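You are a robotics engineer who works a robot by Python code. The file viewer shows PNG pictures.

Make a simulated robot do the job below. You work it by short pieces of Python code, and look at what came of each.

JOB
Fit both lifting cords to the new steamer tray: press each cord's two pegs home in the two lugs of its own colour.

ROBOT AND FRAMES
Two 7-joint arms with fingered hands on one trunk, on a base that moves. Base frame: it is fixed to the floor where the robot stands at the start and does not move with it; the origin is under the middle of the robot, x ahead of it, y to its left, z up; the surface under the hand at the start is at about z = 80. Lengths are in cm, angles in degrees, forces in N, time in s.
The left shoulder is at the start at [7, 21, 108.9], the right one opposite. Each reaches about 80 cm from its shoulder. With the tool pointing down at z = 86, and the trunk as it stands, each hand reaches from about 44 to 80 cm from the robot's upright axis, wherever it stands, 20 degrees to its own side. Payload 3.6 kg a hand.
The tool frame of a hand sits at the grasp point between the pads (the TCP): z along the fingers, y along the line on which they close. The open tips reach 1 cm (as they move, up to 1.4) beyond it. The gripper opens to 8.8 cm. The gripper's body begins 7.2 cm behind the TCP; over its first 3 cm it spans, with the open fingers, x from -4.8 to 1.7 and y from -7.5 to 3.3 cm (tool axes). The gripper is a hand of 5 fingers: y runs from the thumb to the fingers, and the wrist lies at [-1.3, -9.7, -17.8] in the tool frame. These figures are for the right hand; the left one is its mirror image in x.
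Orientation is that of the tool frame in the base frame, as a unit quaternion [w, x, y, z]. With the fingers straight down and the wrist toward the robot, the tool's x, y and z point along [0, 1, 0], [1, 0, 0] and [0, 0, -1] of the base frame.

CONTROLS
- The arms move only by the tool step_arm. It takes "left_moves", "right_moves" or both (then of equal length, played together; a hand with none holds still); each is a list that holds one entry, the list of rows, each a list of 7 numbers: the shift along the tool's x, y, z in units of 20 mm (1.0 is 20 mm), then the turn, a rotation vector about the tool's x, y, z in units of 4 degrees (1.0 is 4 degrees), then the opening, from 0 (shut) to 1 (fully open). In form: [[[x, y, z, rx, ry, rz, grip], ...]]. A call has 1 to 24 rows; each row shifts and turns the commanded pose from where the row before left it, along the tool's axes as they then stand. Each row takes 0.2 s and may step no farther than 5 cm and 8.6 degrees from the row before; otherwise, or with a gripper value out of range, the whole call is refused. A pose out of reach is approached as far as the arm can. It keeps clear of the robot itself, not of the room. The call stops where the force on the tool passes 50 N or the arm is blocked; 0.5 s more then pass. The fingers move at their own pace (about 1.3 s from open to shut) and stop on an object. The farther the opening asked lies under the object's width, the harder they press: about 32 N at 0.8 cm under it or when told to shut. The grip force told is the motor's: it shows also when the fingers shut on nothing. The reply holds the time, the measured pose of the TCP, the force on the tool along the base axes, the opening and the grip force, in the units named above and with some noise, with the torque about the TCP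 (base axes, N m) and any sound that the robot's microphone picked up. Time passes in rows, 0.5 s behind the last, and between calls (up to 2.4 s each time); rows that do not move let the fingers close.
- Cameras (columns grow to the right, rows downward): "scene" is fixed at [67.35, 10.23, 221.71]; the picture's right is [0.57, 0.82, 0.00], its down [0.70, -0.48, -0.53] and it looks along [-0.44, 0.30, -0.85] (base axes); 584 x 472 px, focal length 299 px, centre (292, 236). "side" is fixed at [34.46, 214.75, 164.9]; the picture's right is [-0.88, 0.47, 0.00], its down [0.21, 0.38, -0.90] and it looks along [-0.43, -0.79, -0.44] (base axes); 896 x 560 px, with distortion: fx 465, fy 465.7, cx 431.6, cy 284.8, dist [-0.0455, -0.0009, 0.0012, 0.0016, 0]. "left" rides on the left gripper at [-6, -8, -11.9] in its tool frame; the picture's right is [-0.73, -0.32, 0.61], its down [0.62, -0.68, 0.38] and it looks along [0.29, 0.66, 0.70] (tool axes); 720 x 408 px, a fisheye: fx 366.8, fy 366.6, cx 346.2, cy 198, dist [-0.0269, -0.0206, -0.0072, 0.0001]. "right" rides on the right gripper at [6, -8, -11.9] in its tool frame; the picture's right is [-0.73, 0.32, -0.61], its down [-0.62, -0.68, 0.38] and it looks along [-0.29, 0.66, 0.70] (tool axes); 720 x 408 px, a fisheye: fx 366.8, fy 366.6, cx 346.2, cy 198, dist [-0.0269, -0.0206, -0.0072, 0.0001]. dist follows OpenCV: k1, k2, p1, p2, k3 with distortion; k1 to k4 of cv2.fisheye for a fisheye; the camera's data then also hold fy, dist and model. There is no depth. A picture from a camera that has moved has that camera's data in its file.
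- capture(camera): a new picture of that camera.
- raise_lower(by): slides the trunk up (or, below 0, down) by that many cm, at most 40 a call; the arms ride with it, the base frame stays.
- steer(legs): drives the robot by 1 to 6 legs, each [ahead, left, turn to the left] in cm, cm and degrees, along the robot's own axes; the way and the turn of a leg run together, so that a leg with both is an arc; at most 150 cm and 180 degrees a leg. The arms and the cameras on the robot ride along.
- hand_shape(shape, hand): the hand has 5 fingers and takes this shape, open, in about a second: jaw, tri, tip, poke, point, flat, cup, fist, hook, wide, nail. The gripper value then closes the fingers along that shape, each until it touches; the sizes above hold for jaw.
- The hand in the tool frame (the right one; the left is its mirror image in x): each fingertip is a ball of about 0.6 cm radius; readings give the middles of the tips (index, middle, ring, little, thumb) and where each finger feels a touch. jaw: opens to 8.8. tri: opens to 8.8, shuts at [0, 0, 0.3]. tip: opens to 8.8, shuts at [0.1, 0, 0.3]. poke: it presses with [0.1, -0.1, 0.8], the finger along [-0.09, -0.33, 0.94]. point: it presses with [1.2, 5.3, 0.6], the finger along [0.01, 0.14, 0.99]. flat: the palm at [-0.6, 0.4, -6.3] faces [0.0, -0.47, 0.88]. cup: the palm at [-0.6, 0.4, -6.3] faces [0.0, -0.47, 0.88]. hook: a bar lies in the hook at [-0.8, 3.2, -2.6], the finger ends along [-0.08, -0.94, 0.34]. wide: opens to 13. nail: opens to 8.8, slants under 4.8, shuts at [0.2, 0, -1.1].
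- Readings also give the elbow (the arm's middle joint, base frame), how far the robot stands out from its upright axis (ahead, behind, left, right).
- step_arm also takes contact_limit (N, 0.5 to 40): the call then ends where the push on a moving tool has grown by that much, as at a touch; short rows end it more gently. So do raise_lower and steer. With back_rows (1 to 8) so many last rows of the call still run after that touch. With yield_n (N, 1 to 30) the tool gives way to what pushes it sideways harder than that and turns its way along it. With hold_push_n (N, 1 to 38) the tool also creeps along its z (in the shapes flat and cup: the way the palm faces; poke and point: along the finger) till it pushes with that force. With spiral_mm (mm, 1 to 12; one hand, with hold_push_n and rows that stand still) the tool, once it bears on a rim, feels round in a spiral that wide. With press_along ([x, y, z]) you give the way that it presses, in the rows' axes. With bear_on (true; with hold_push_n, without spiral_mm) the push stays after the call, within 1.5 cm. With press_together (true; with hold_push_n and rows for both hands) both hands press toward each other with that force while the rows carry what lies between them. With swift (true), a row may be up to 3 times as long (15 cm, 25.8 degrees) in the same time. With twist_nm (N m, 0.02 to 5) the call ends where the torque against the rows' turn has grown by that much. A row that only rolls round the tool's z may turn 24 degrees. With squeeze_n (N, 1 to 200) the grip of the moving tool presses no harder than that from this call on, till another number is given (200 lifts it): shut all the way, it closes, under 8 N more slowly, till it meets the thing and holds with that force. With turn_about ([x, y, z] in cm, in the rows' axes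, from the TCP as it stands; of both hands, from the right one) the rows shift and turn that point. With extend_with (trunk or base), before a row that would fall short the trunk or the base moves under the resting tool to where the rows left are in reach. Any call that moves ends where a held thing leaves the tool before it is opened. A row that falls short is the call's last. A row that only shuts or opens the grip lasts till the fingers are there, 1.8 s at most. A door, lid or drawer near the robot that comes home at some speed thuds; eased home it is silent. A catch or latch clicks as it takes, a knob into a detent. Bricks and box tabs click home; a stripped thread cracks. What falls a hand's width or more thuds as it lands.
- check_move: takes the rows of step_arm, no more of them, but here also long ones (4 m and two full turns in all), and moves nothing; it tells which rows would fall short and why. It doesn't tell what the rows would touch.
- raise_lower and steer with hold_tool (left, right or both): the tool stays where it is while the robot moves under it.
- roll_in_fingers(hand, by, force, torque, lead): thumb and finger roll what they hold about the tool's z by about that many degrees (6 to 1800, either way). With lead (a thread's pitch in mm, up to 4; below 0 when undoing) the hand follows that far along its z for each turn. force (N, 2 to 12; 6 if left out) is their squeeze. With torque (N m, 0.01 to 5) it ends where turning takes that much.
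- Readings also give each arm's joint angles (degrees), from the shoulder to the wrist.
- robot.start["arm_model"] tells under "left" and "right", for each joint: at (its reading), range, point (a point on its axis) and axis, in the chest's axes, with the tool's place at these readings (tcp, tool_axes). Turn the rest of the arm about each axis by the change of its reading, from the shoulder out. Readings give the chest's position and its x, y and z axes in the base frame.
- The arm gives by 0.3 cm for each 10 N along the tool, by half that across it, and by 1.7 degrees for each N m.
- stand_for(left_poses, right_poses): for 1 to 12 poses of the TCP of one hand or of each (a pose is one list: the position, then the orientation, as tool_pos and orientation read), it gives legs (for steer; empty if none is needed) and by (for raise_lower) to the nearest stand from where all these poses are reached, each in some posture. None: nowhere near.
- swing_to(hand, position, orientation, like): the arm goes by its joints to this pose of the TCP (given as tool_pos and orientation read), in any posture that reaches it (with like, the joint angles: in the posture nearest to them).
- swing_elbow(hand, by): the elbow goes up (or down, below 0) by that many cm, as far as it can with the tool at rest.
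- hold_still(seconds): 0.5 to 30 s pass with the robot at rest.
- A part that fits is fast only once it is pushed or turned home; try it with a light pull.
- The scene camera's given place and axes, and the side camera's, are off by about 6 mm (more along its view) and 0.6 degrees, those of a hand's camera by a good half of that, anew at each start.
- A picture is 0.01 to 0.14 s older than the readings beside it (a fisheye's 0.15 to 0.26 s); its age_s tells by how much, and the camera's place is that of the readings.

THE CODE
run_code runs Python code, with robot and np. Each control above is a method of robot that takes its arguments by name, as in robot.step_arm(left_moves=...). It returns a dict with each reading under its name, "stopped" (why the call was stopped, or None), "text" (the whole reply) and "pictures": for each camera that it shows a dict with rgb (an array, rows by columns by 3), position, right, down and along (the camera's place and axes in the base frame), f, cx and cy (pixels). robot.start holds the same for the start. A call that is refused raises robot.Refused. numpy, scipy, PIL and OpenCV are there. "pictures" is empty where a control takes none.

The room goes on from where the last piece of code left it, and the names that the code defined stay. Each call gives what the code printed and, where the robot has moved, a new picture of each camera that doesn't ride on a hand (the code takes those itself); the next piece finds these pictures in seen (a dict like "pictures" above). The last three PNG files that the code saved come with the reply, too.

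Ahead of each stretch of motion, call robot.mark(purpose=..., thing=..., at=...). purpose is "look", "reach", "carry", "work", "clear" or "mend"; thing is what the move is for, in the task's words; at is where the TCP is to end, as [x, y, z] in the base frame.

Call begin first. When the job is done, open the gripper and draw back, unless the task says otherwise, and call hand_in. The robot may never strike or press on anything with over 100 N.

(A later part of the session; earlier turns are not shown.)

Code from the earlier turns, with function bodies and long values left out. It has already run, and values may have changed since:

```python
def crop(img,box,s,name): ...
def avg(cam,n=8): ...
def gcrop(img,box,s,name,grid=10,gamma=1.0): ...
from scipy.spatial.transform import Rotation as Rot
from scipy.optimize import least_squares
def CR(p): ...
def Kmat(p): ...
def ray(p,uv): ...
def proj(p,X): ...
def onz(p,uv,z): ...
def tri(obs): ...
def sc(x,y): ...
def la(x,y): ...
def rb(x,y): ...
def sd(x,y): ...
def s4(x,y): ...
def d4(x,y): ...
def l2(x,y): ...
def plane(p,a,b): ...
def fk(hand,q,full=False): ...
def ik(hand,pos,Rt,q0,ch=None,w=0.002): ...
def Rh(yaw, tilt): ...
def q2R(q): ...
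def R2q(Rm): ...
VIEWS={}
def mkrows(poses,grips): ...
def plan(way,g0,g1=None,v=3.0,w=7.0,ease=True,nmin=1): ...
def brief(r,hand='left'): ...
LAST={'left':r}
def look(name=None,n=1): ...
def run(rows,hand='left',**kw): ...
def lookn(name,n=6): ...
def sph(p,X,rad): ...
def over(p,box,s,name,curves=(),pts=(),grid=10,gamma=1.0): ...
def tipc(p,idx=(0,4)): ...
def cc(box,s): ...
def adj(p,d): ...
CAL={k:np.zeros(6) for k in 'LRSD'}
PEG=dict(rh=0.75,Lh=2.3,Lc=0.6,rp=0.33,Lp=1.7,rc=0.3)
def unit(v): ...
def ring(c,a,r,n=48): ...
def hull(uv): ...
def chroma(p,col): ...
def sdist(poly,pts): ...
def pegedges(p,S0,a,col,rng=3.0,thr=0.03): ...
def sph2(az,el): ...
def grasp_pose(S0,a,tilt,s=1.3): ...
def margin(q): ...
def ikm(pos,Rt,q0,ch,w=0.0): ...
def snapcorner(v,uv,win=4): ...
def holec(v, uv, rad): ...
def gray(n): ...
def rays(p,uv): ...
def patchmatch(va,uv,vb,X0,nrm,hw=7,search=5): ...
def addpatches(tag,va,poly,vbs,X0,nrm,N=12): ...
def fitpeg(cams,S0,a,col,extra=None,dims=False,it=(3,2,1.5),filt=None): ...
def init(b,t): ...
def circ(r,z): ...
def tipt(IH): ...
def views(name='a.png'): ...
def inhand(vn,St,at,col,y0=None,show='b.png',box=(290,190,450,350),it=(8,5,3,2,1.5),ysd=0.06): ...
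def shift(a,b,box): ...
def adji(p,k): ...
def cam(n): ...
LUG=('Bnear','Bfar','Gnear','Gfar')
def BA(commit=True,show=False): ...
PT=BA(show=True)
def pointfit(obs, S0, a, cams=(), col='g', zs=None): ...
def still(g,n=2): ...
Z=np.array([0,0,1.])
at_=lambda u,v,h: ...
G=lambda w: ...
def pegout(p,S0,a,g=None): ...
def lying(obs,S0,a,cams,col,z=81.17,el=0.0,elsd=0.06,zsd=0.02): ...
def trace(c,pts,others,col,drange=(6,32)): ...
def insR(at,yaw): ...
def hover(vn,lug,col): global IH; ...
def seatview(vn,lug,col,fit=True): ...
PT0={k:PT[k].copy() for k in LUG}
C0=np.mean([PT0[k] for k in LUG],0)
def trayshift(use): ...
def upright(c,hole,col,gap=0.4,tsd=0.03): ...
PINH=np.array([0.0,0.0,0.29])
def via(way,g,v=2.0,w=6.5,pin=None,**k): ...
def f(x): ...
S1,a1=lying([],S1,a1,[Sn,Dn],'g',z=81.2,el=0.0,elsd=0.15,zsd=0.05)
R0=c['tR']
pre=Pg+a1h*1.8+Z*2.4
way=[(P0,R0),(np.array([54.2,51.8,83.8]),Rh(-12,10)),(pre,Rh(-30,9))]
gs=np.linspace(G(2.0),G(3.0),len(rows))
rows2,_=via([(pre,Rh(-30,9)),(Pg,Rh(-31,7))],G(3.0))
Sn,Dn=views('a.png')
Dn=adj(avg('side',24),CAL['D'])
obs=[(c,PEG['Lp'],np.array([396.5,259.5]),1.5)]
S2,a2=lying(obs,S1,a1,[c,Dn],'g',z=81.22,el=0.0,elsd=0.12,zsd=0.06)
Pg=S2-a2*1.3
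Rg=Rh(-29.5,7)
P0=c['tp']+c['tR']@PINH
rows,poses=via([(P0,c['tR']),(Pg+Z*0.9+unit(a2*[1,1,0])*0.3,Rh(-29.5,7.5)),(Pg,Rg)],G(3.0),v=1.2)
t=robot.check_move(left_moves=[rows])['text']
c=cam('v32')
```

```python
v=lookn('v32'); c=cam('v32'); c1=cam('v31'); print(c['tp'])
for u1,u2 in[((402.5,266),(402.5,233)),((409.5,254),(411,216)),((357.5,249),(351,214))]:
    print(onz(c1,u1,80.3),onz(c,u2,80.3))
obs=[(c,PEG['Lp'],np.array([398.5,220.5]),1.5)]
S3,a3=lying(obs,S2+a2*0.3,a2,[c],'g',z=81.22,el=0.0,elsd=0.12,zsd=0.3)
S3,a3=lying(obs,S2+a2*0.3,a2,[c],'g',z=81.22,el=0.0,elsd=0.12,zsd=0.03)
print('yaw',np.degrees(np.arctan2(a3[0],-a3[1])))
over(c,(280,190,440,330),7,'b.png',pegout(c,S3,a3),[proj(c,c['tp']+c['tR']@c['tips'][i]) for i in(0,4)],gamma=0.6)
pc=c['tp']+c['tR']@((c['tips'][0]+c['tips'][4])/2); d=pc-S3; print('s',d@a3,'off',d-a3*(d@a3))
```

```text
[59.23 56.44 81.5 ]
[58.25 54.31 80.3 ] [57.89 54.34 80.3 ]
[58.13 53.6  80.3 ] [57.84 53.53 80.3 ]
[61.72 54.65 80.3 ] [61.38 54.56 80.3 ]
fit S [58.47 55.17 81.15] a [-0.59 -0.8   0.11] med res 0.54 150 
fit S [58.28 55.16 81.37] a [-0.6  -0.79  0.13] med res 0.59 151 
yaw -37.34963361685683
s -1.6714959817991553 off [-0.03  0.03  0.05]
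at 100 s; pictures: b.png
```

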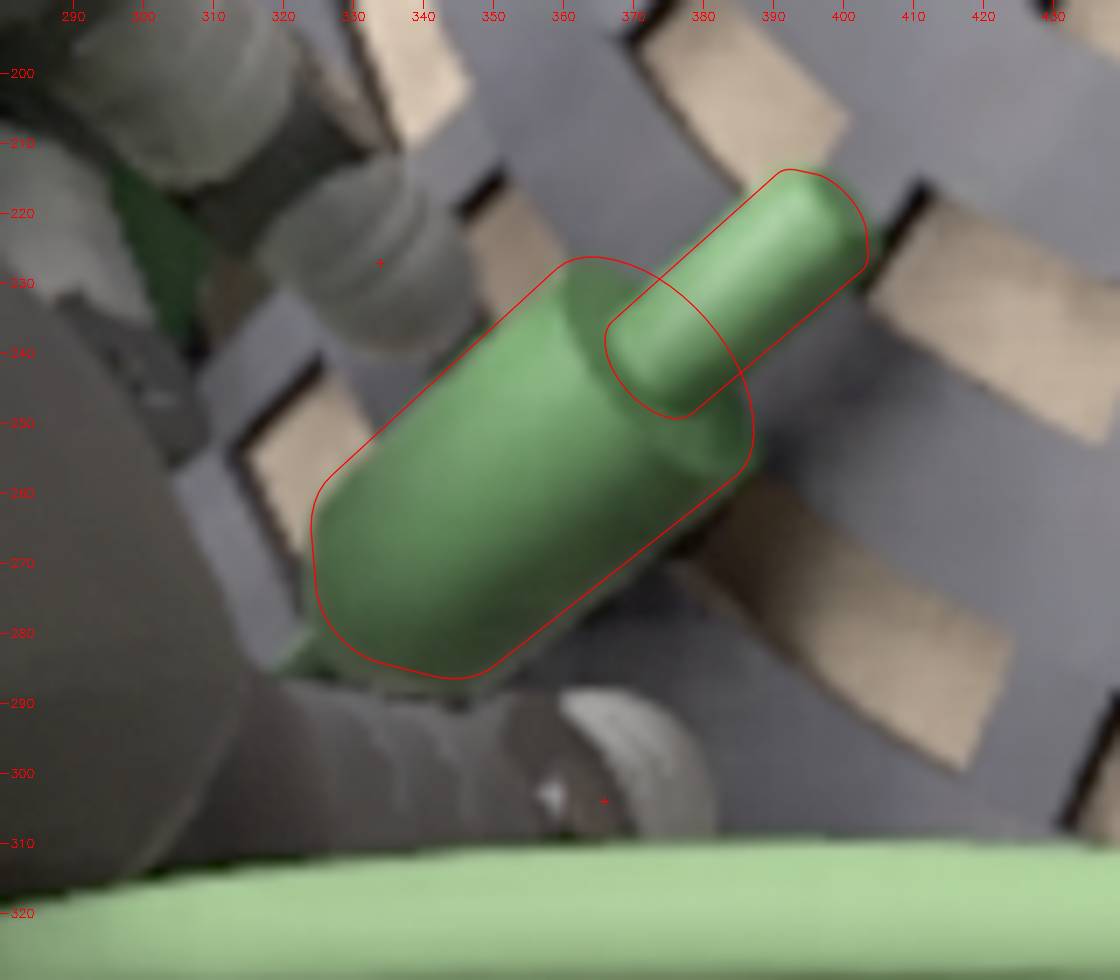

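```python
dv=c['tR'].T@(unit(a3*[1,1,0])*0.15)/2
r=run([[*map(float,dv),0,0,0,G(2.0)]]+still(0,2),squeeze_n=6)
v=lookn('v33'); c=cam('v33'); print('d',np.linalg.norm(c['tips'][0]-c['tips'][4]))
T=r['left_touch']
for i in(0,4):
    if T[i] is not None: n=np.array(T[i])-c['tips'][i]; print(i,n,np.linalg.norm(n),'world',c['tR']@unit(n))
IH=inhand('v33',c['tR'].T@(S3-c['tp']),c['tR'].T@a3,'g',show='b.png',box=(290,190,450,320))
```

```text
{'stopped': None, 'clock': 102.4, 'tool_pos': [59.08, 56.31, 81.46], 'orientation': [-0.027, 0.862, 0.504, 0.052], 'ft_force': [0.0, -0.4, 1.3], 'mean force': [-0.03, -0.4, 0.71], 'ft_torque': [0.04, 0.0, -0.05], 'gripper_width': 0.92, 'finger_force': 6.3, 'fingertips': [[-0.12, 1.11, 0.41], [0.71, -0.24, -4.76], [2.08, -0.64, -5.47], [2.99, -0.65, -5.8], [0.03, -1.31, 0.3]], 'touch': [[-0.07, 0.78, 0.31], None, None, None, [0.1, -0.9, 0.31]], 'joint angles': [-64.1, 125.1, 54.2, 31.8, 138.2, -69.7, -62.4], 'elbow': [25.45, 44.78, 96.2], "left joints allow a turn about the tool's z of": [0.0, -130.0]}
  >> left joints allow a turn about the tool's z of: [0.0, -130.0]
d 2.4271382325693773
0 [ 0.05 -0.33 -0.1 ] 0.348425027803687 world [-0.77  0.56  0.3 ]
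4 [0.07 0.41 0.01] 0.4160528812542944 world [ 0.94 -0.33  0.  ]
fit S [58.19 55.28 81.28] a [-0.59 -0.8   0.09] med res 0.56 116 
in hand S [-1.44 -0.29  0.06] a [-0.97 -0.13 -0.21] theta 102.1 pinch s -1.44 off [-0.    0.01 -0.  ] a.ax -0.076 tip [-3.   -0.5  -0.28]
at 102 s; pictures: scene, side, b.png
```

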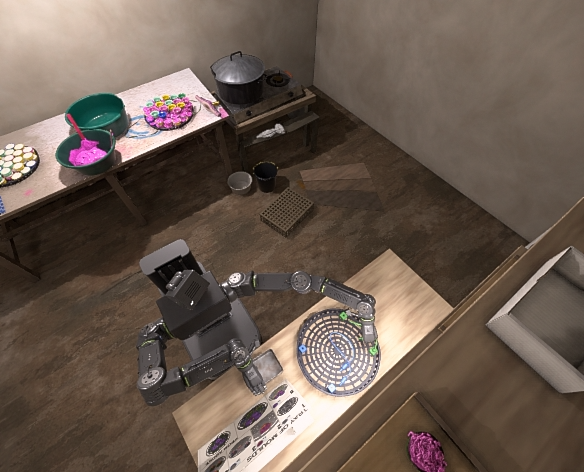

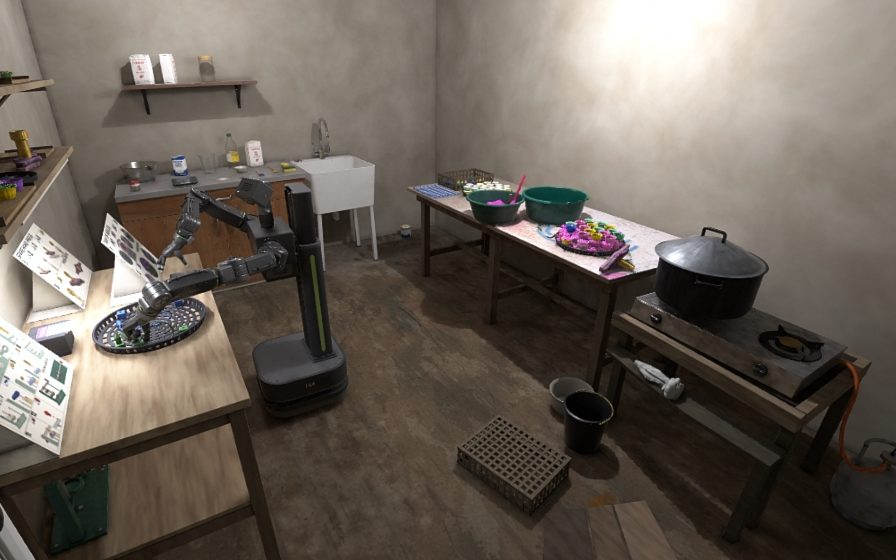

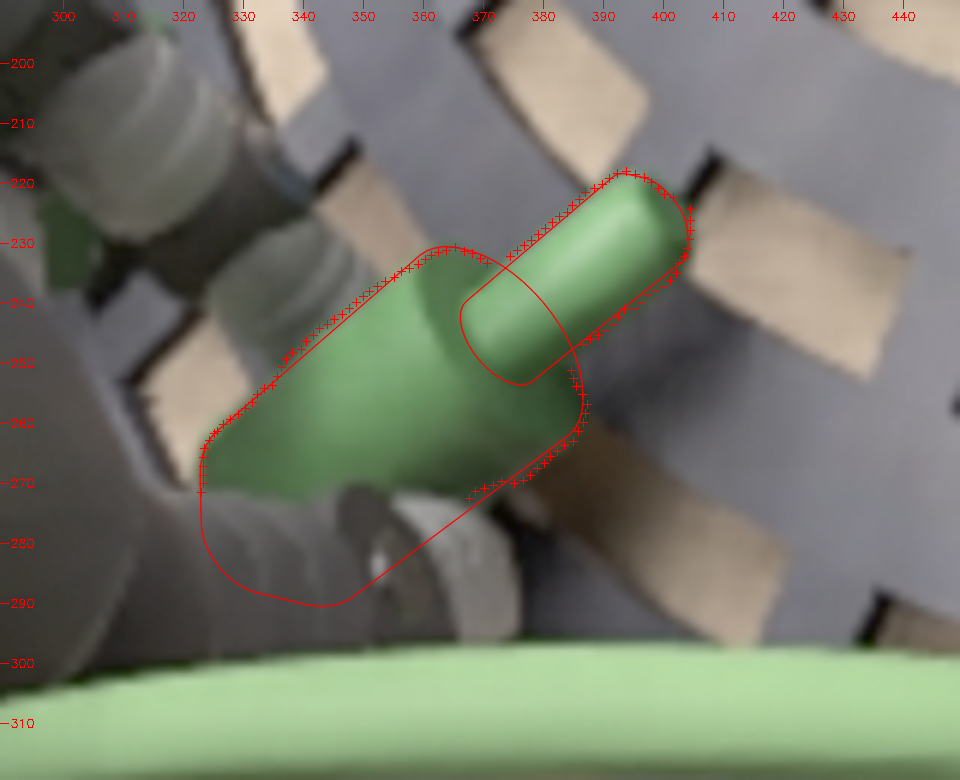

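```python
print('table edge',onz(Sn,(277,333),79.85),onz(Sn,(330,295),79.85))
P0=c['tp']+c['tR']@PINH; R0=c['tR']
Ri=Rh(-30,75); ph=PT['Gnear']+Z*1.3-Ri@tipt(IH); Ph=ph+Ri@PINH; print(Ph,'cam at contact',ph-Z*1.6+Ri@[-6,-8,-11.9],'axis',Ri@IH[1])
way=[(P0,R0),(P0+[-0.6,-0.9,2.8],Rh(-29,12)),(np.array([53.5,54.5,89.5]),Rh(-28,38)),(Ph+[1.0,0,3.0],Rh(-30,66))]
rows,poses=via(way,0,v=2.0,w=6.0)
ps=[poses[-1],(ph,Ri),(ph-Z*1.8+[-0.7,-1.2,0],Ri),(ph-Z*1.8+[-0.7,-1.2,0],Rh(-30,25)),(ph-Z*3+[-0.7,-1.2,0],Rh(-30,25))]
t=robot.check_move(left_moves=[rows+mkrows(ps,[0]*4)])['text']; print(len(rows),t[:200]); assert t.startswith('every')
robot.mark(purpose='carry',thing='second peg of the green cord',at=[float(x) for x in ph])
r=run(rows+still(0,1),squeeze_n=7)
v=lookn('v34'); c=cam('v34'); print('d',np.linalg.norm(c['tips'][0]-c['tips'][4]))
over(c,(0,0,720,408),2,'b.png',pts=[proj(c,PT['Gnear'])],grid=20)
views('a.png')
IH2=inhand('v34',*IH,'g',show='c.png',box=(290,190,450,320))
```

```text
table edge [34.53 25.2  79.85] [34.01 57.06 79.85]
[47.05 55.83 86.9 ] cam at contact [33.46 48.28 82.66] axis [-0.34 -0.33 -0.88]
14 every row is in reach
left fingertips at the last pose, as now bent (base frame): [[47.2, 53.8, 83.6], [45.3, 53.2, 88.6], [45.5, 54.2, 89.8], [45.7, 54.9, 90.5], [45.1, 55.1, 83.7]]
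{'stopped': None, 'clock': 105.7, 'tool_pos': [47.87, 55.35, 90.21], 'orientation': [-0.27, 0.728, 0.418, 0.471], 'ft_force': [0.1, 0.0, -0.4], 'ft_torque': [-0.03, 0.01, 0.04], 'gripper_width': 0.81, 'finger_force': 7.0, 'fingertips': [[-0.12, 1.11, 0.41], [0.74, -0.18, -4.93], [2.11, -0.39, -5.42], [3.14, -0.33, -5.93], [0.11, -1.23, 0.28]], 'touch': [[-0.05, 0.72, 0.45], None, None, None, [-0.01, -0.88, 0.39]], 'joint angles': [-12.8, 74.1, 44.6, 116.2, 48.6, -64.6, -40.8], 'elbow': [7.84, 51.3, 82.24], "left joints allow a turn about the tool's z of": [140.0, -250.0]}
  >> left joints allow a turn about the tool's z of: [140.0, -250.0]
d 2.3548672998706315
fit S [47.77 55.11 88.81] a [-0.28 -0.45 -0.85] med res 0.46 102 
in hand S [-1.32 -0.08  0.21] a [-0.99 -0.01 -0.14] theta 98.1 pinch s -1.32 off [ 0.01  0.   -0.05] a.ax 0.078 tip [-2.91 -0.09 -0.02]
at 106 s; pictures: scene, side, b.png, a.png, c.png
```

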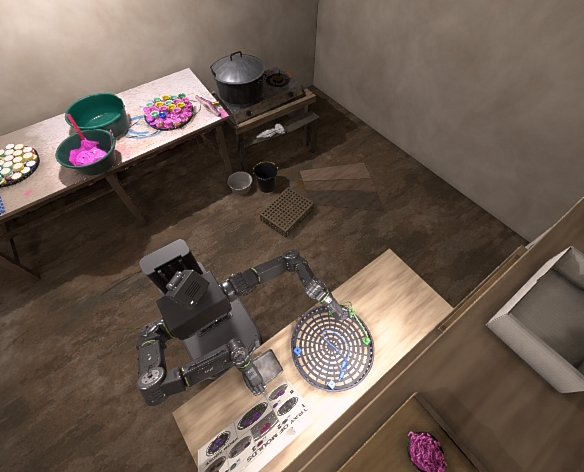

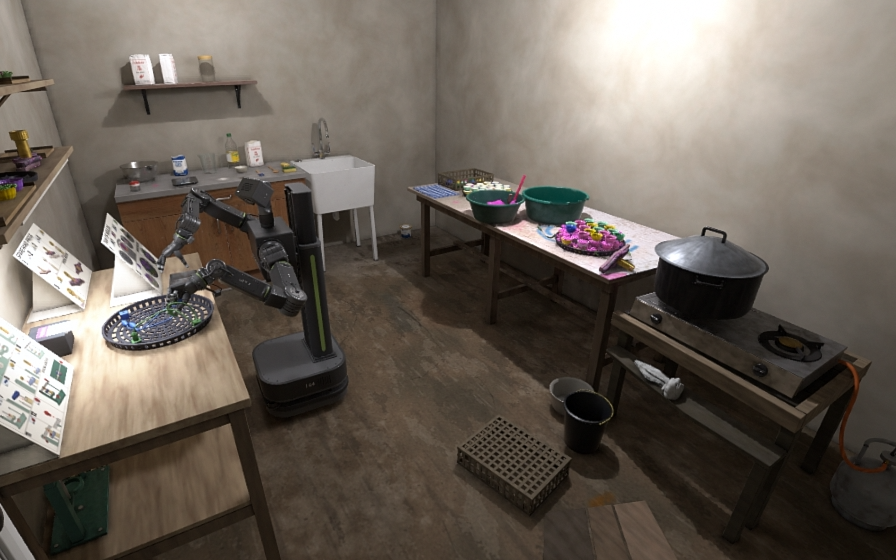

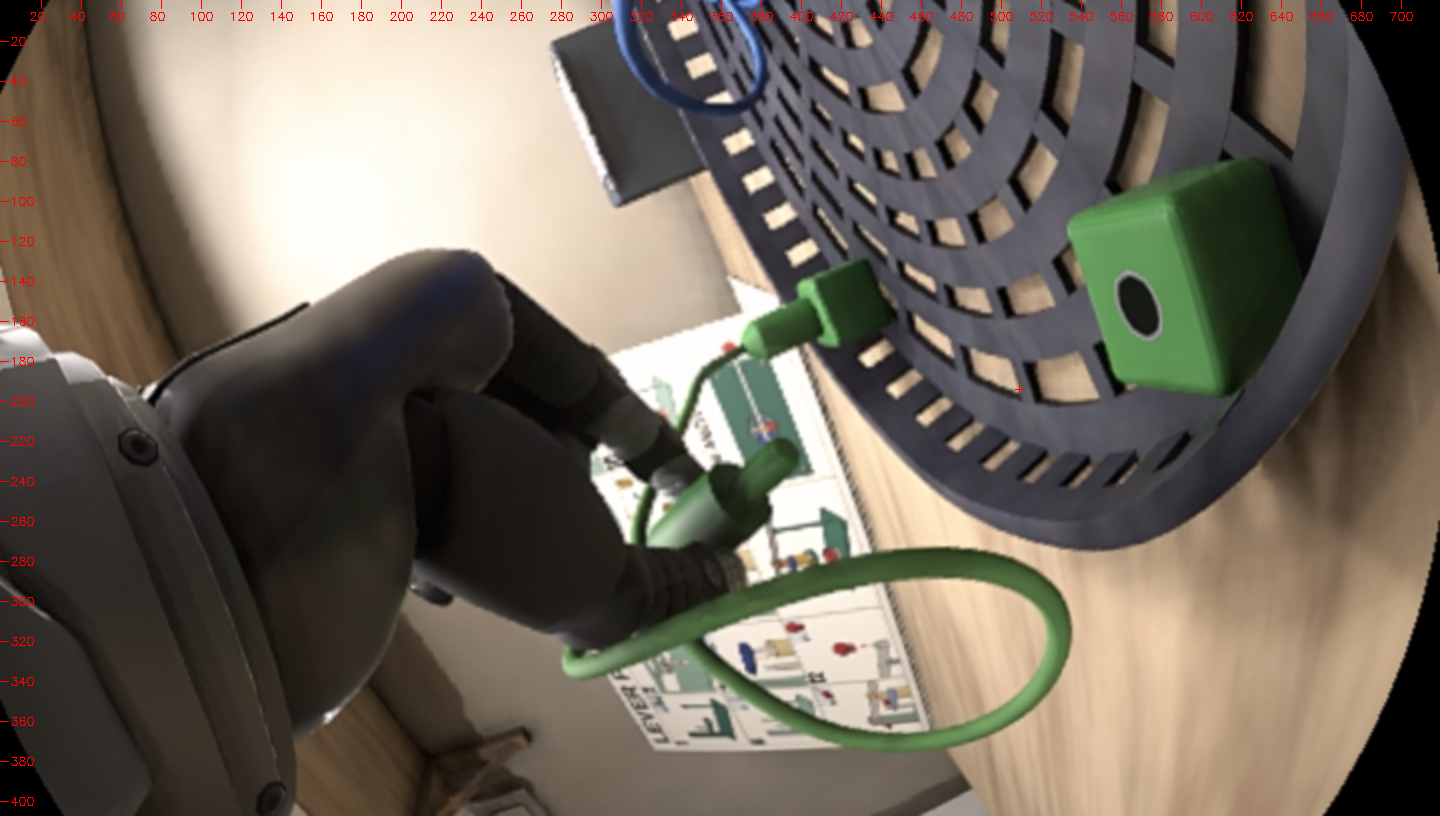

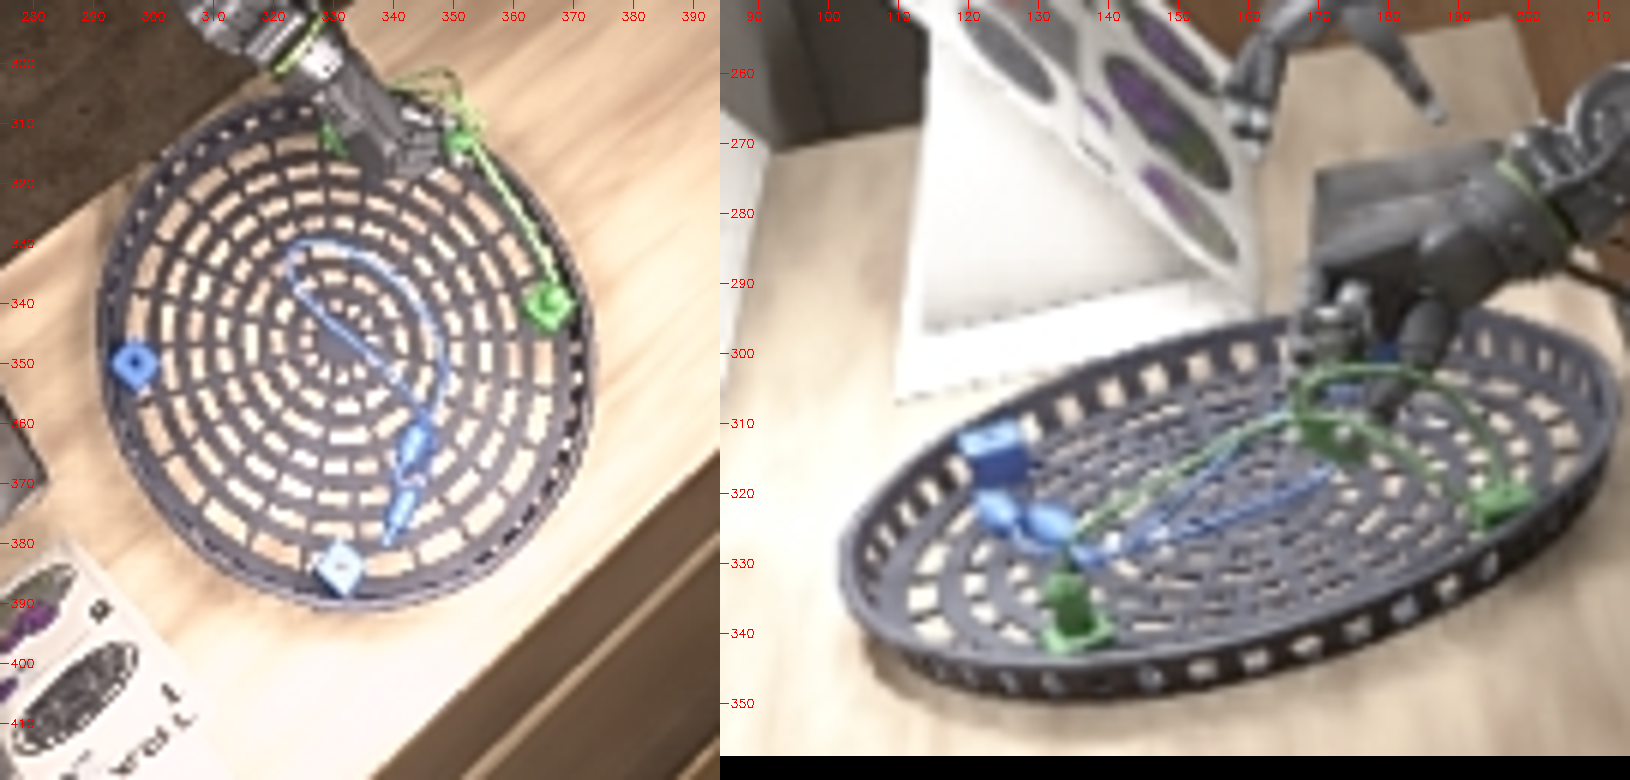

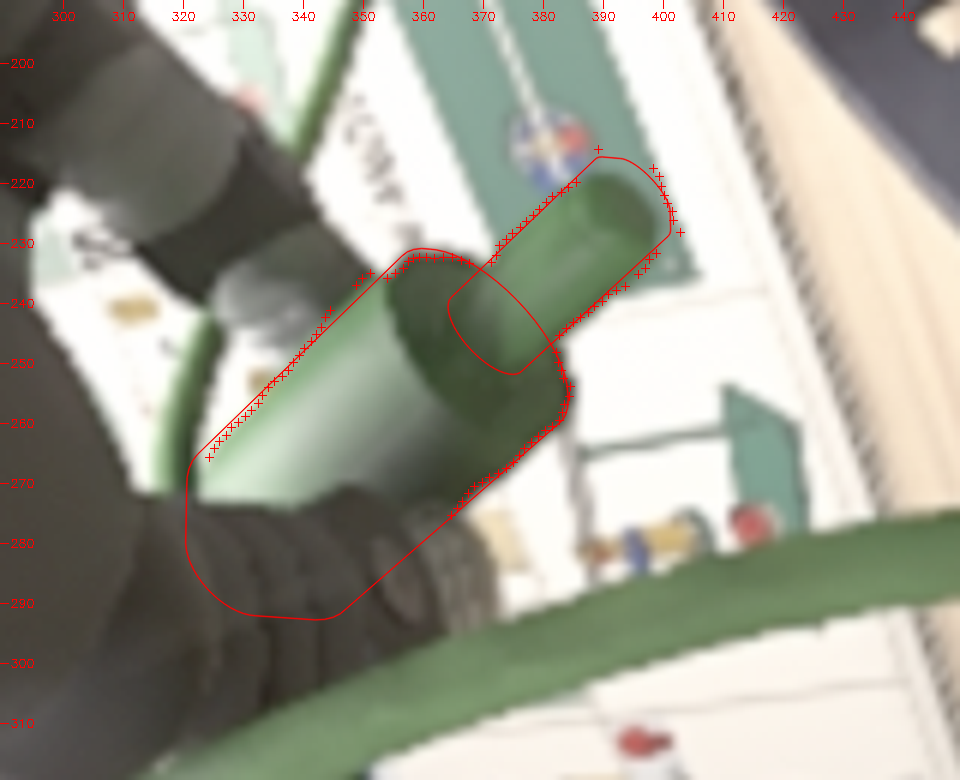

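```python
Dn=adj(avg('side',30),CAL['D']); Sn=adj(avg('scene',30),CAL['S'])
VIEWS['Sx']=Sn; VIEWS['Dx']=Dn
uv=holec('v34',(568,152),20); g=onz(c,uv,82.84); print('Gnear by hand cam',uv,g)
u1=holec('Sx',(297,349.5),2); u2=holec('Sx',(331,384),2); print(u1,u2)
bn=onz(Sn,u1,82.84); bf=onz(Sn,u2,82.84); print(bn,bf,np.linalg.norm(bn-bf),C0)
def trayfit(obs):
    def mv(x,k): return C0+Rot.from_euler('z',x[2],degrees=True).apply(PT0[k]-C0)+[x[0],x[1],0]
    s=least_squares(lambda x:np.concatenate([(mv(x,k)-p)[:2] for k,p in obs]),[0,0,0.]); print('tray',s.x,'res',s.fun)
    return {k:mv(s.x,k) for k in LUG}
PL=trayfit([('Gnear',g),('Bnear',bn),('Bfar',bf)]); print(PL)
Sw=c['tp']+c['tR']@IH2[0]; aw=c['tR']@IH2[1]
over(Dn,(125,290,210,348),17,'a.png',gamma=0.55)
over(Sn,(330,292,378,348),18,'c.png',pegout(Sn,Sw,aw),gamma=0.7)
over(c,(260,160,550,385),5,'b.png',gamma=0.5)
```

```text
Gnear by hand cam [568.84 152.29] [41.53 52.19 82.84]
[297.06 349.93] [331.48 384.29]
[46.4  28.15 82.84] [65.77 32.09 82.84] 19.759756382224033 [55.94 42.73 82.84]
tray [-2.31 -0.61  9.23] res [ 0.04 -0.05  0.04  0.03 -0.09  0.02]
{'Bnear': array([46.45, 28.18, 82.84]), 'Bfar': array([65.68, 32.11, 82.83]), 'Gnear': array([41.57, 52.14, 82.84]), 'Gfar': array([60.81, 56.05, 82.84])}
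at 106 s; pictures: a.png, c.png, b.png
```

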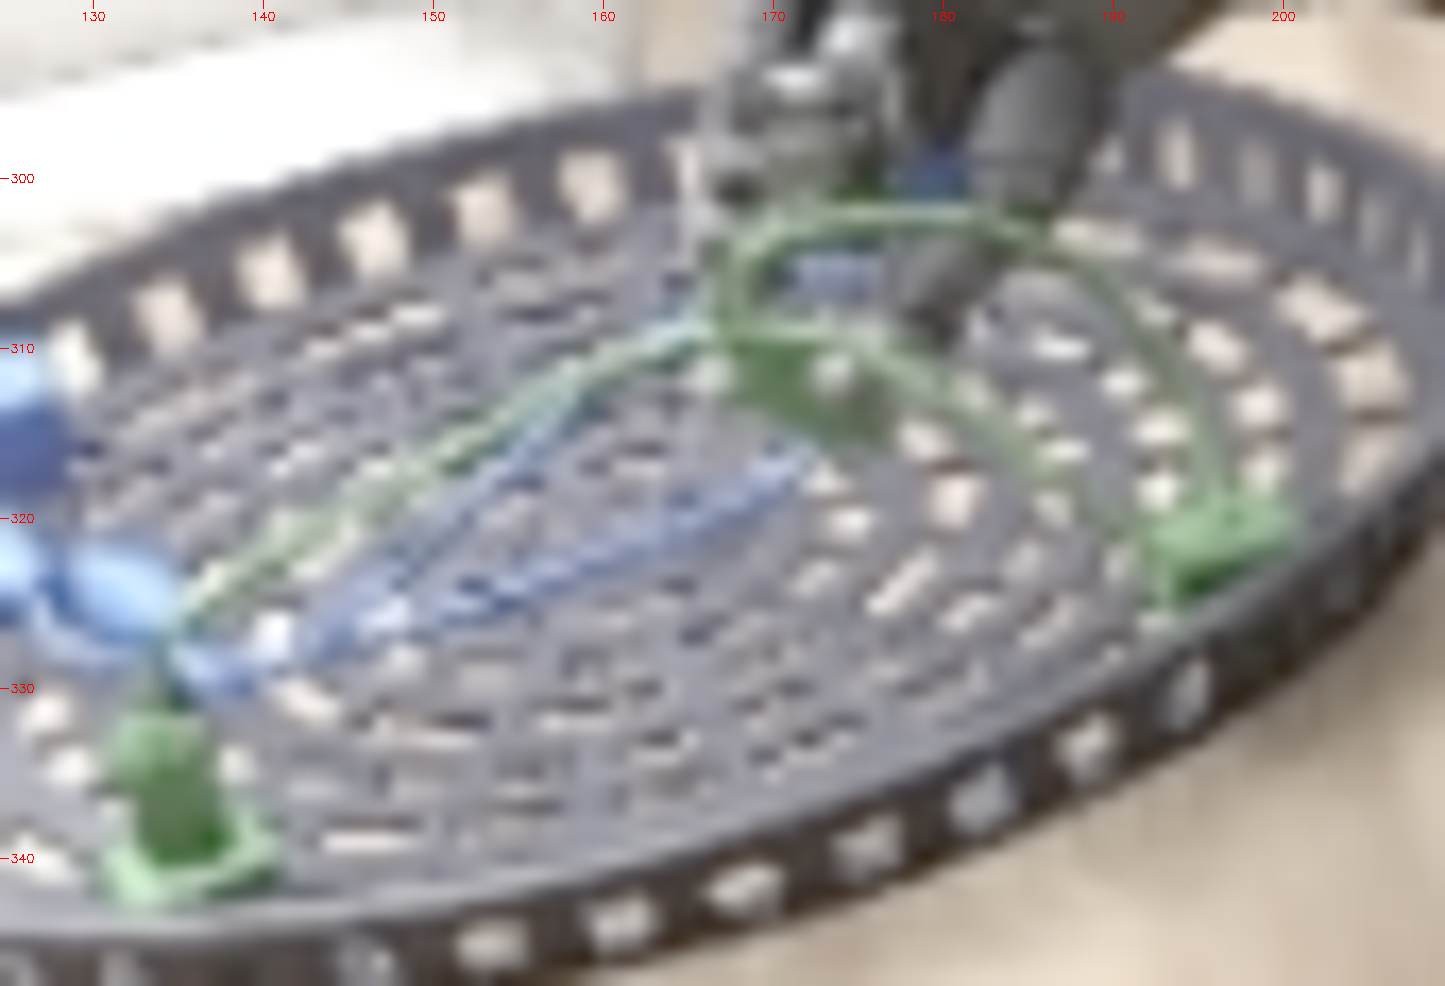

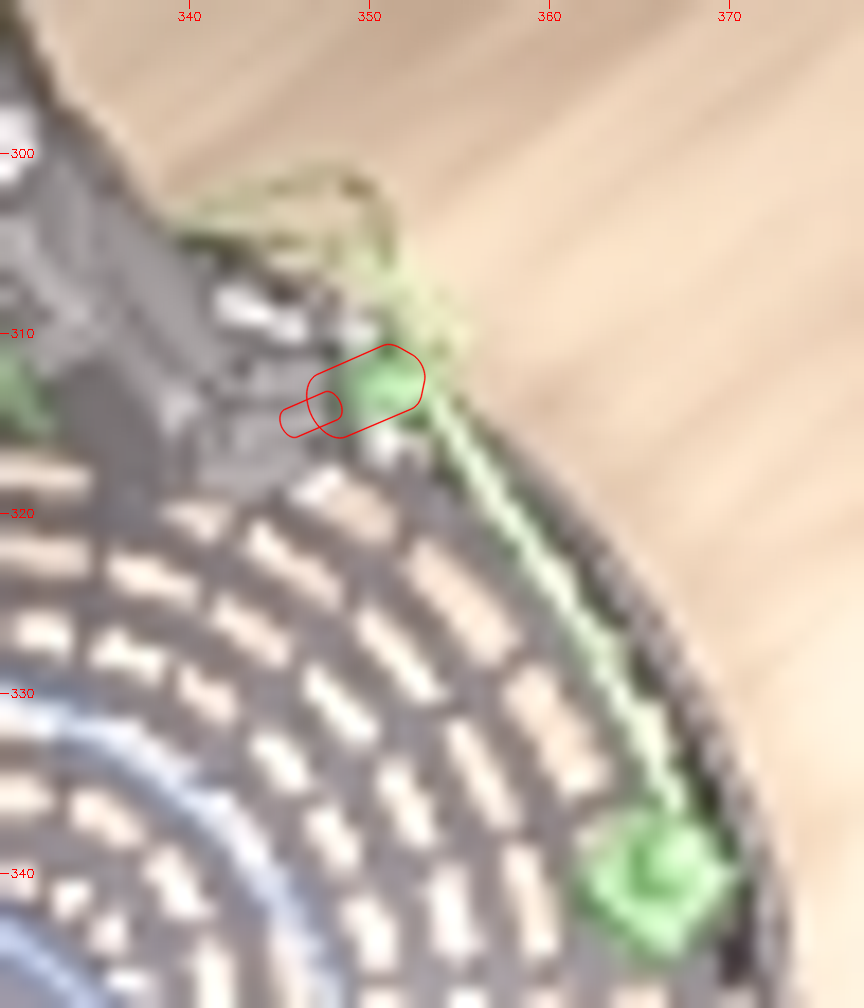

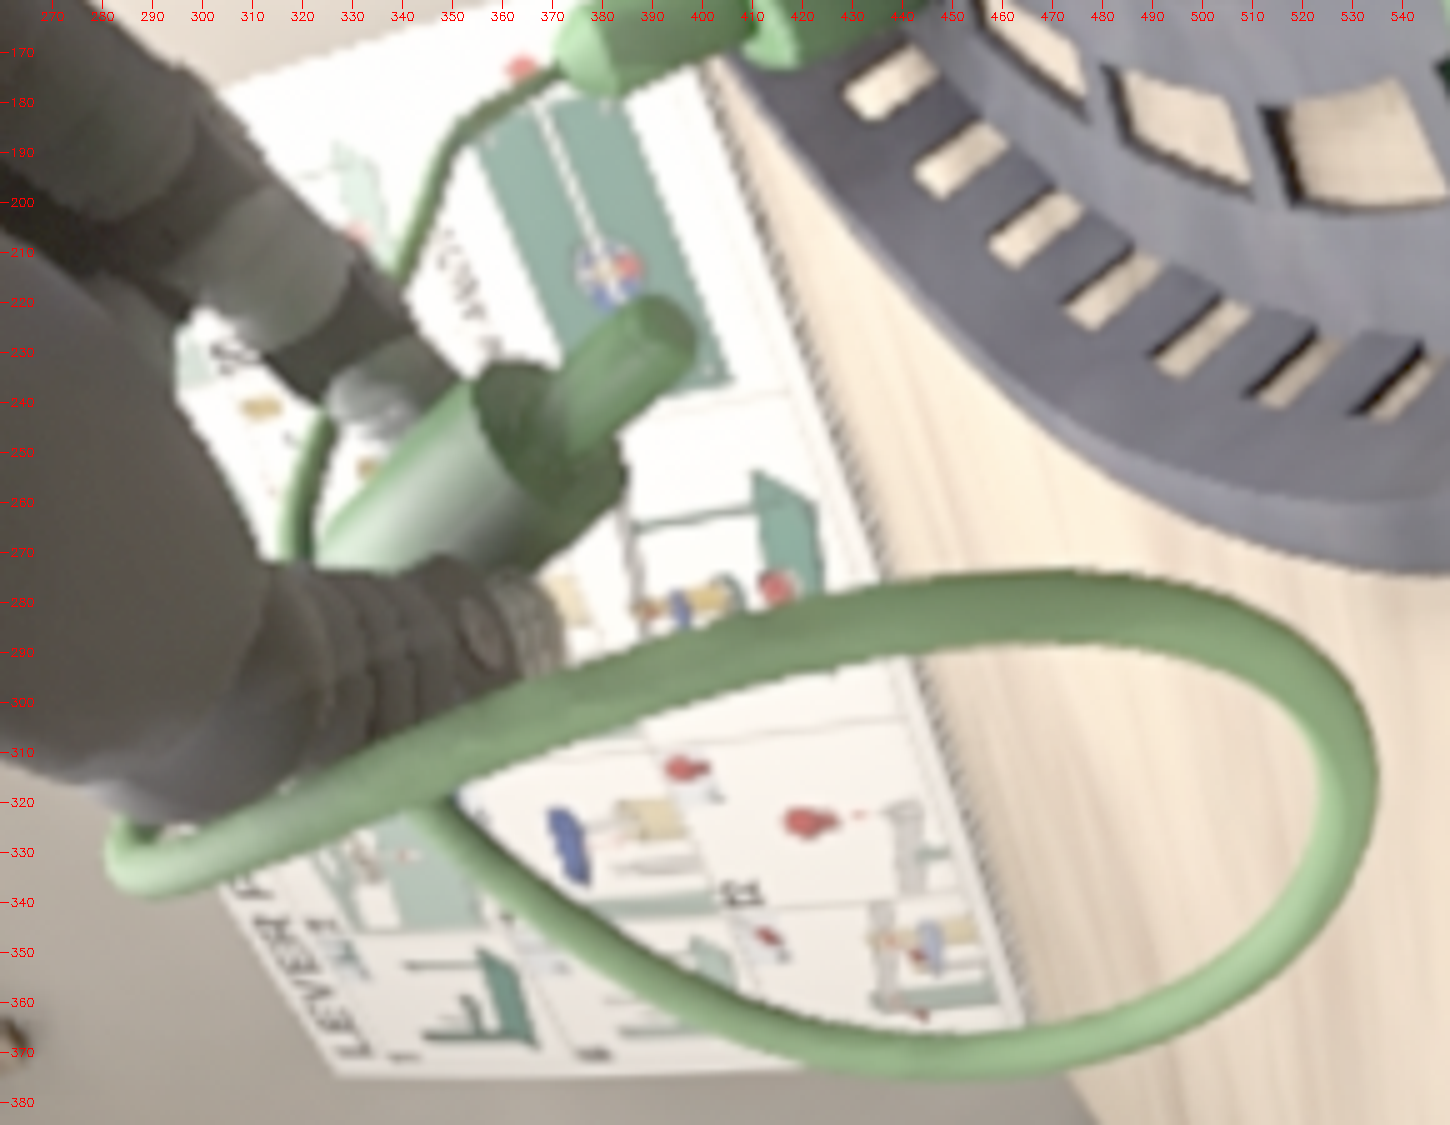

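```python
for k in PL: PT[k]=PL[k].copy()
PT['Gnear']=np.array([41.55,52.17,82.84])
th=np.radians(100); IH=(np.array([-1.31,-0.15,0.13]),unit(np.array([-np.sin(th),-0.05,np.cos(th)])))
P0=c['tp']+c['tR']@PINH; R0=c['tR']
for yaw in(-10,-20,-30):
    Ri=Rh(yaw,78); ph=PT['Gnear']+Z*1.3-Ri@tipt(IH); Ph=ph+Ri@PINH; pv=PT['Gnear']+Z*2.6
    ps=[(c['tp'],R0),(ph,Ri),(pv,Ri),(pv,Rh(yaw,25)),(pv-Z*1.2,Rh(yaw,25))]
    print(yaw,Ph,'cam',(pv+Ri@[-6,-8,-11.9]).round(1),robot.check_move(left_moves=[mkrows(ps,[0]*4)])['text'].split('\n')[0][:200])
Ri=Rh(-20,78); ph=PT['Gnear']+Z*1.3-Ri@tipt(IH); Ph=ph+Ri@PINH
rows,poses=via([(P0,R0),(np.array([47.0,55.0,88.3]),Rh(-26,71)),(np.array([45.0,54.3,87.5]),Rh(-23,75))],0,v=0.5,w=3)
t=robot.check_move(left_moves=[rows])['text']; assert t.startswith('every'); print(len(rows))
robot.mark(purpose='carry',thing='second peg of the green cord',at=[float(x) for x in ph])
r=run(rows+still(0,3))
v=lookn('v35'); c=cam('v35'); print('d',np.linalg.norm(c['tips'][0]-c['tips'][4]))
over(c,(0,0,720,408),2,'b.png',pts=[proj(c,PT['Gnear'])],grid=20)
Sn,Dn=views('a.png'); VIEWS['Sx']=Sn; print(holec('Sx',(297,349.5),2),holec('Sx',(331,384),2))
```

```text
-10 [41.96 53.14 86.88] cam [31.4 40.9 82. ] every row is in reach
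-20 [42.12 53.06 86.88] cam [29.6 42.8 82. ] every row is in reach
-30 [42.26 52.95 86.88] cam [28.2 45.  82. ] every row is in reach
11
{'stopped': None, 'clock': 108.8, 'tool_pos': [44.62, 54.11, 87.55], 'orientation': [-0.339, 0.661, 0.437, 0.507], 'ft_force': [1.1, -0.1, -0.8], 'mean force': [0.66, 0.23, -0.15], 'ft_torque': [0.0, -0.01, -0.01], 'gripper_width': 0.81, 'finger_force': 6.9, 'fingertips': [[-0.12, 1.11, 0.41], [0.74, -0.18, -4.93], [2.11, -0.39, -5.42], [3.14, -0.33, -5.93], [0.11, -1.23, 0.28]], 'touch': [[-0.08, 0.82, 0.36], None, None, None, [0.0, -0.94, 0.3]], 'joint angles': [-18.4, 65.2, 44.1, 129.4, 26.6, -68.1, -34.0], 'elbow': [5.38, 49.61, 78.15], "left joints allow a turn about the tool's z of": [40.0, -310.0]}
  >> left joints allow a turn about the tool's z of: [40.0, -310.0]
d 2.3548672998706315
[297.61 349.46] [331.49 384.36]
at 109 s; pictures: scene, side, b.png, a.png
```

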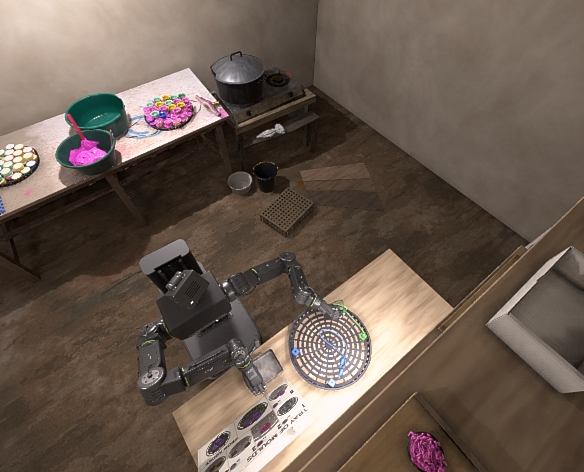

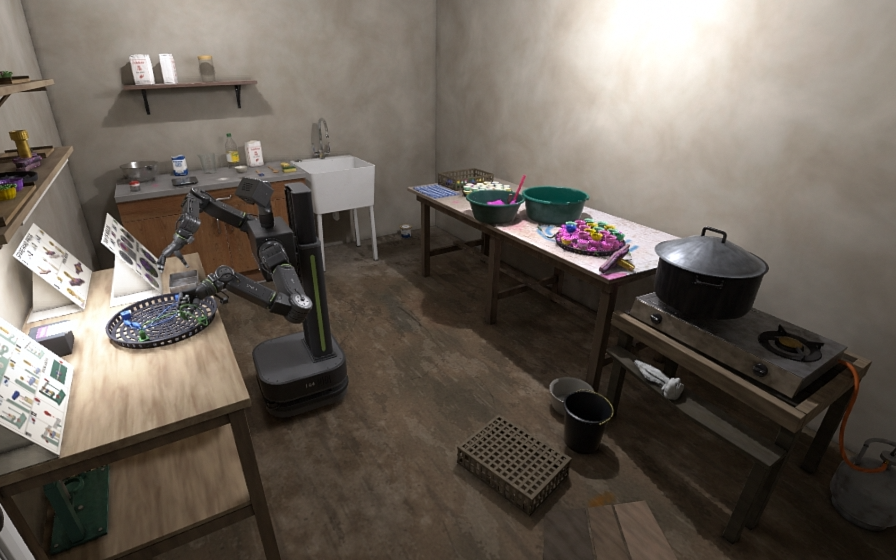

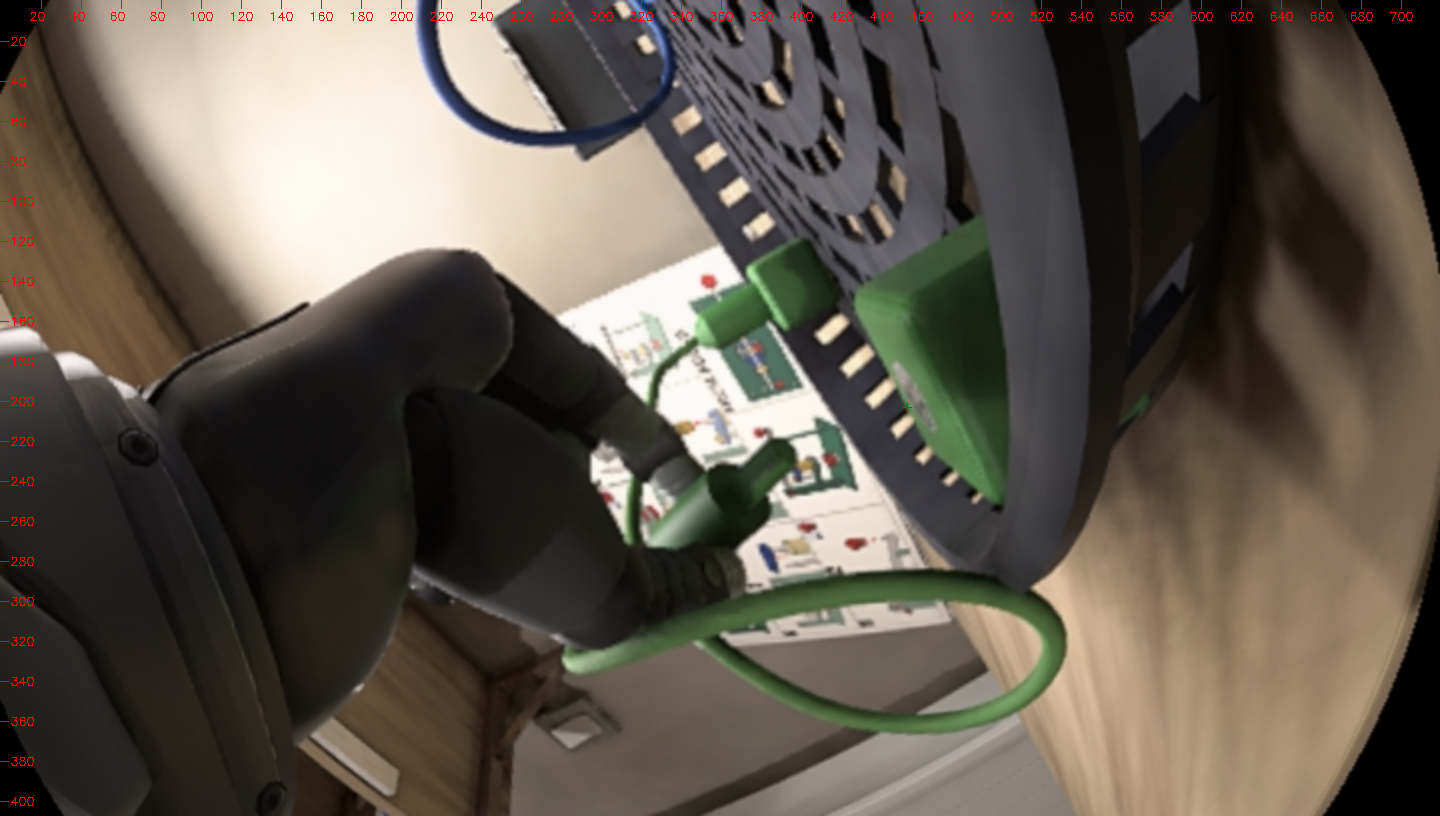

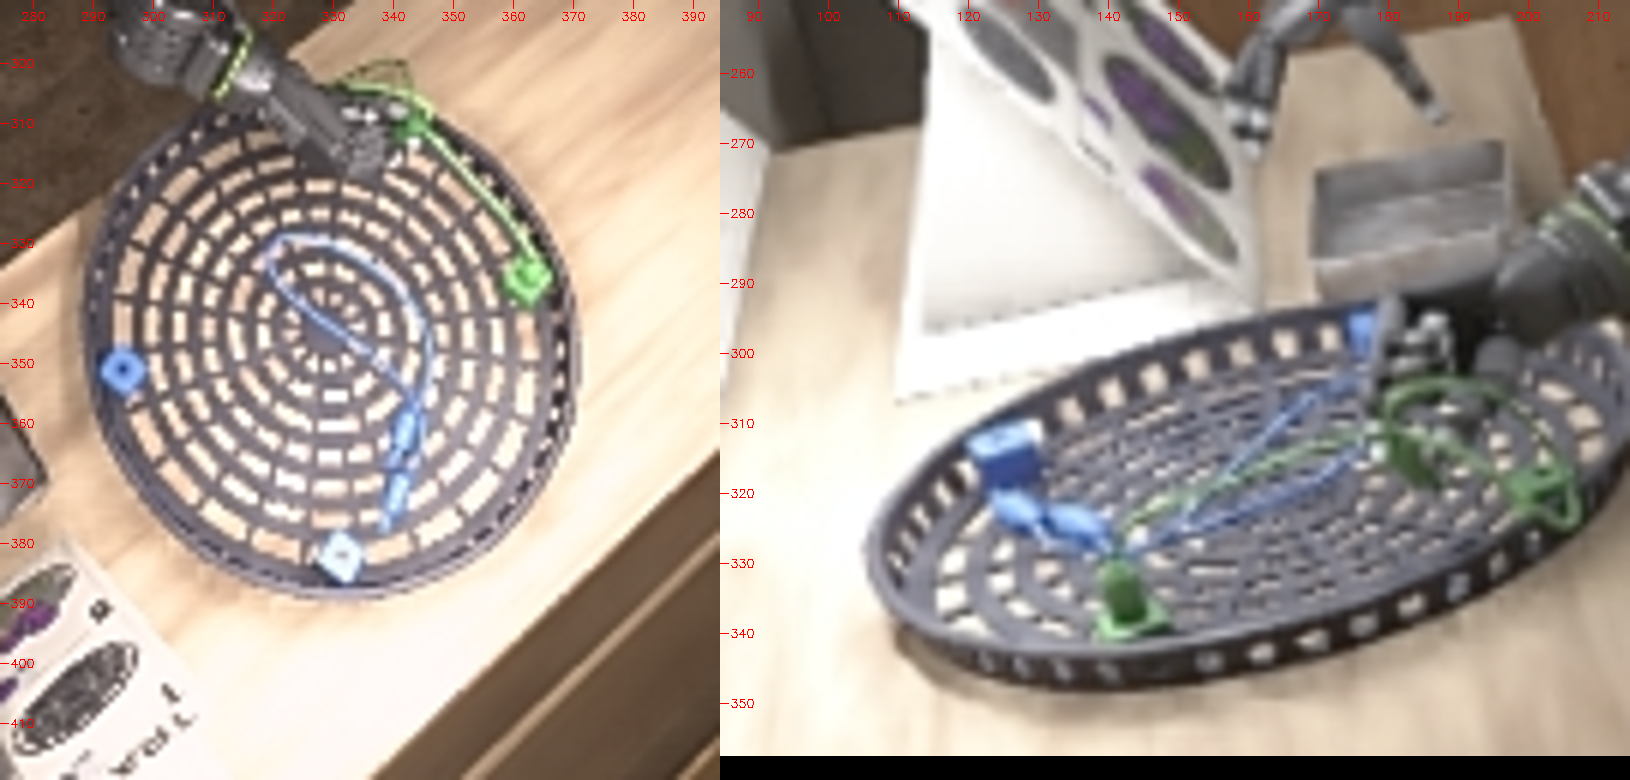

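```python
Dn=adj(avg('side',20),CAL['D']); Sn=adj(avg('scene',20),CAL['S']); VIEWS['Sx']=Sn
u1=holec('Sx',(295,351),2); u2=holec('Sx',(331.5,382),2); print(u1,u2)
bn=onz(Sn,u1,82.84); bf=onz(Sn,u2,82.84); gf=onz(c,(385,146),82.84)
PL=trayfit([('Bnear',bn),('Bfar',bf)]); print(PL); print('hole in hand cam',proj(c,PL['Gnear']))
for u in[(320,332),(322,338),(329,344),(338,351),(315,345),(318,350)]: print(u,onz(Sn,u,80.6))
rr=LAST['left']; pr=np.array(rr['right_tool_pos']); qr=rr['right_orientation']; Rr=Rot.from_quat([*qr[1:],qr[0]]).as_matrix()
def Rp(yaw,pitch): return Rh(yaw,0)@Rot.from_euler('x',pitch,degrees=True).as_matrix()
print('z axis at pitch -15',Rp(0,-15)[:,2])
H=np.array([49.5,35.5,81.3])
for yaw,pit in[(30,-10),(45,-10),(45,-20),(60,-20)]:
    Rt=Rp(yaw,pit); ps=[(pr,Rr),(np.array([46.5,20,89.]),Rp(yaw/2,pit/2)),(H+Z*4,Rt),(H,Rt)]
    print(yaw,pit,'cam',(H+Rt@[6,-8,-11.9]).round(1),'wrist',(H+Rt@[-1.3,-9.7,-17.8]).round(1),robot.check_move(right_moves=[mkrows(ps,[0]*3)])['text'].split('\n')[0][:200])
for yaw in(0,-10,-20,-30):
    Ri=Rh(yaw,76); ph=PL['Gnear']+Z*1.3-Ri@tipt(IH); pv=PL['Gnear']+Z*2.6
    ps=[(c['tp'],c['tR']),(ph,Ri),(pv,Ri),(pv,Rh(yaw,25)),(pv-Z*1.2,Rh(yaw,25))]
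    print(yaw,'cam',(pv+Ri@[-6,-8,-11.9]).round(1),robot.check_move(left_moves=[mkrows(ps,[0]*4)])['text'].split('\n')[0][:200])
over(Sn,(280,295,380,395),9,'a.png',pts=[proj(Sn,np.array([*H[:2],80.4]))]+[proj(Sn,p) for p in PL.values()])
```

```text
[294.97 351.  ] [331.57 382.27]
tray [-3.6  -1.12 13.78] res [ 0.04  0.01 -0.04 -0.01]
{'Bnear': array([46.29, 27.15, 82.84]), 'Bfar': array([65.15, 32.59, 82.83]), 'Gnear': array([39.53, 50.64, 82.84]), 'Gfar': array([58.39, 56.07, 82.84])}
hole in hand cam [463.72 193.26]
(320, 332) [45.65 41.75 80.6 ]
(322, 338) [48.32 40.86 80.6 ]
(329, 344) [52.23 41.84 80.6 ]
(338, 351) [56.89 43.28 80.6 ]
(315, 345) [48.96 36.36 80.6 ]
(318, 350) [51.45 36.16 80.6 ]
z axis at pitch -15 [ 0.26  0.   -0.97]
30 -10 cam [37.9 35.7 91.6] wrist [39.2 28.1 97.1] right hand would fall short: row 2, 3 (row 2: the arm would meet the robot's body; short by 9.1 cm and 9.0 degrees; no clear posture reaches the last pose from here; it does with the base 7.1 cm ahead
45 -10 cam [38.2 32.7 91.6] wrist [41.5 25.6 97.1] right hand would fall short: row 2, 3 (row 2: the arm would meet the robot's body; short by 6.0 cm and 9.0 degrees; no clear posture reaches the last pose from here; it does with the base 7.1 cm ahead
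45 -20 cam [37.1 31.5 89.7] wrist [39.7 23.8 94.7] right hand would fall short: row 2, 3 (row 2: the arm would meet the robot's body; short by 2.5 cm and 4.0 degrees; no clear posture reaches the last pose from here; it does with the base 7.1 cm ahead
60 -20 cam [38.5 28.5 89.7] wrist [43.  21.7 94.7] right hand would fall short: row 2 (row 2: joint 2 at its end (1 is at the shoulder); short by 0.4 cm and 1.0 degrees; another posture of the arm reaches the last pose; with extend_with the robot look
0 cam [31.5 37.6 82.5] left hand would fall short: row 1, 2, 3, 4 (row 1: joint 6 at its end (1 is at the shoulder); short by 2.6 cm and 11.0 degrees; another posture of the arm reaches the last pose; with extend_with the r
-10 cam [29.4 39.2 82.5] left hand would fall short: row 2, 3 (row 2: joint 1, 6 at its end (1 is at the shoulder); short by 1.8 cm and 1.0 degrees; another posture of the arm reaches the last pose; with extend_with the robot
-20 cam [27.6 41.2 82.5] every row is in reach
-30 cam [26.1 43.4 82.5] every row is in reach
at 109 s; pictures: scene, side, a.png
```

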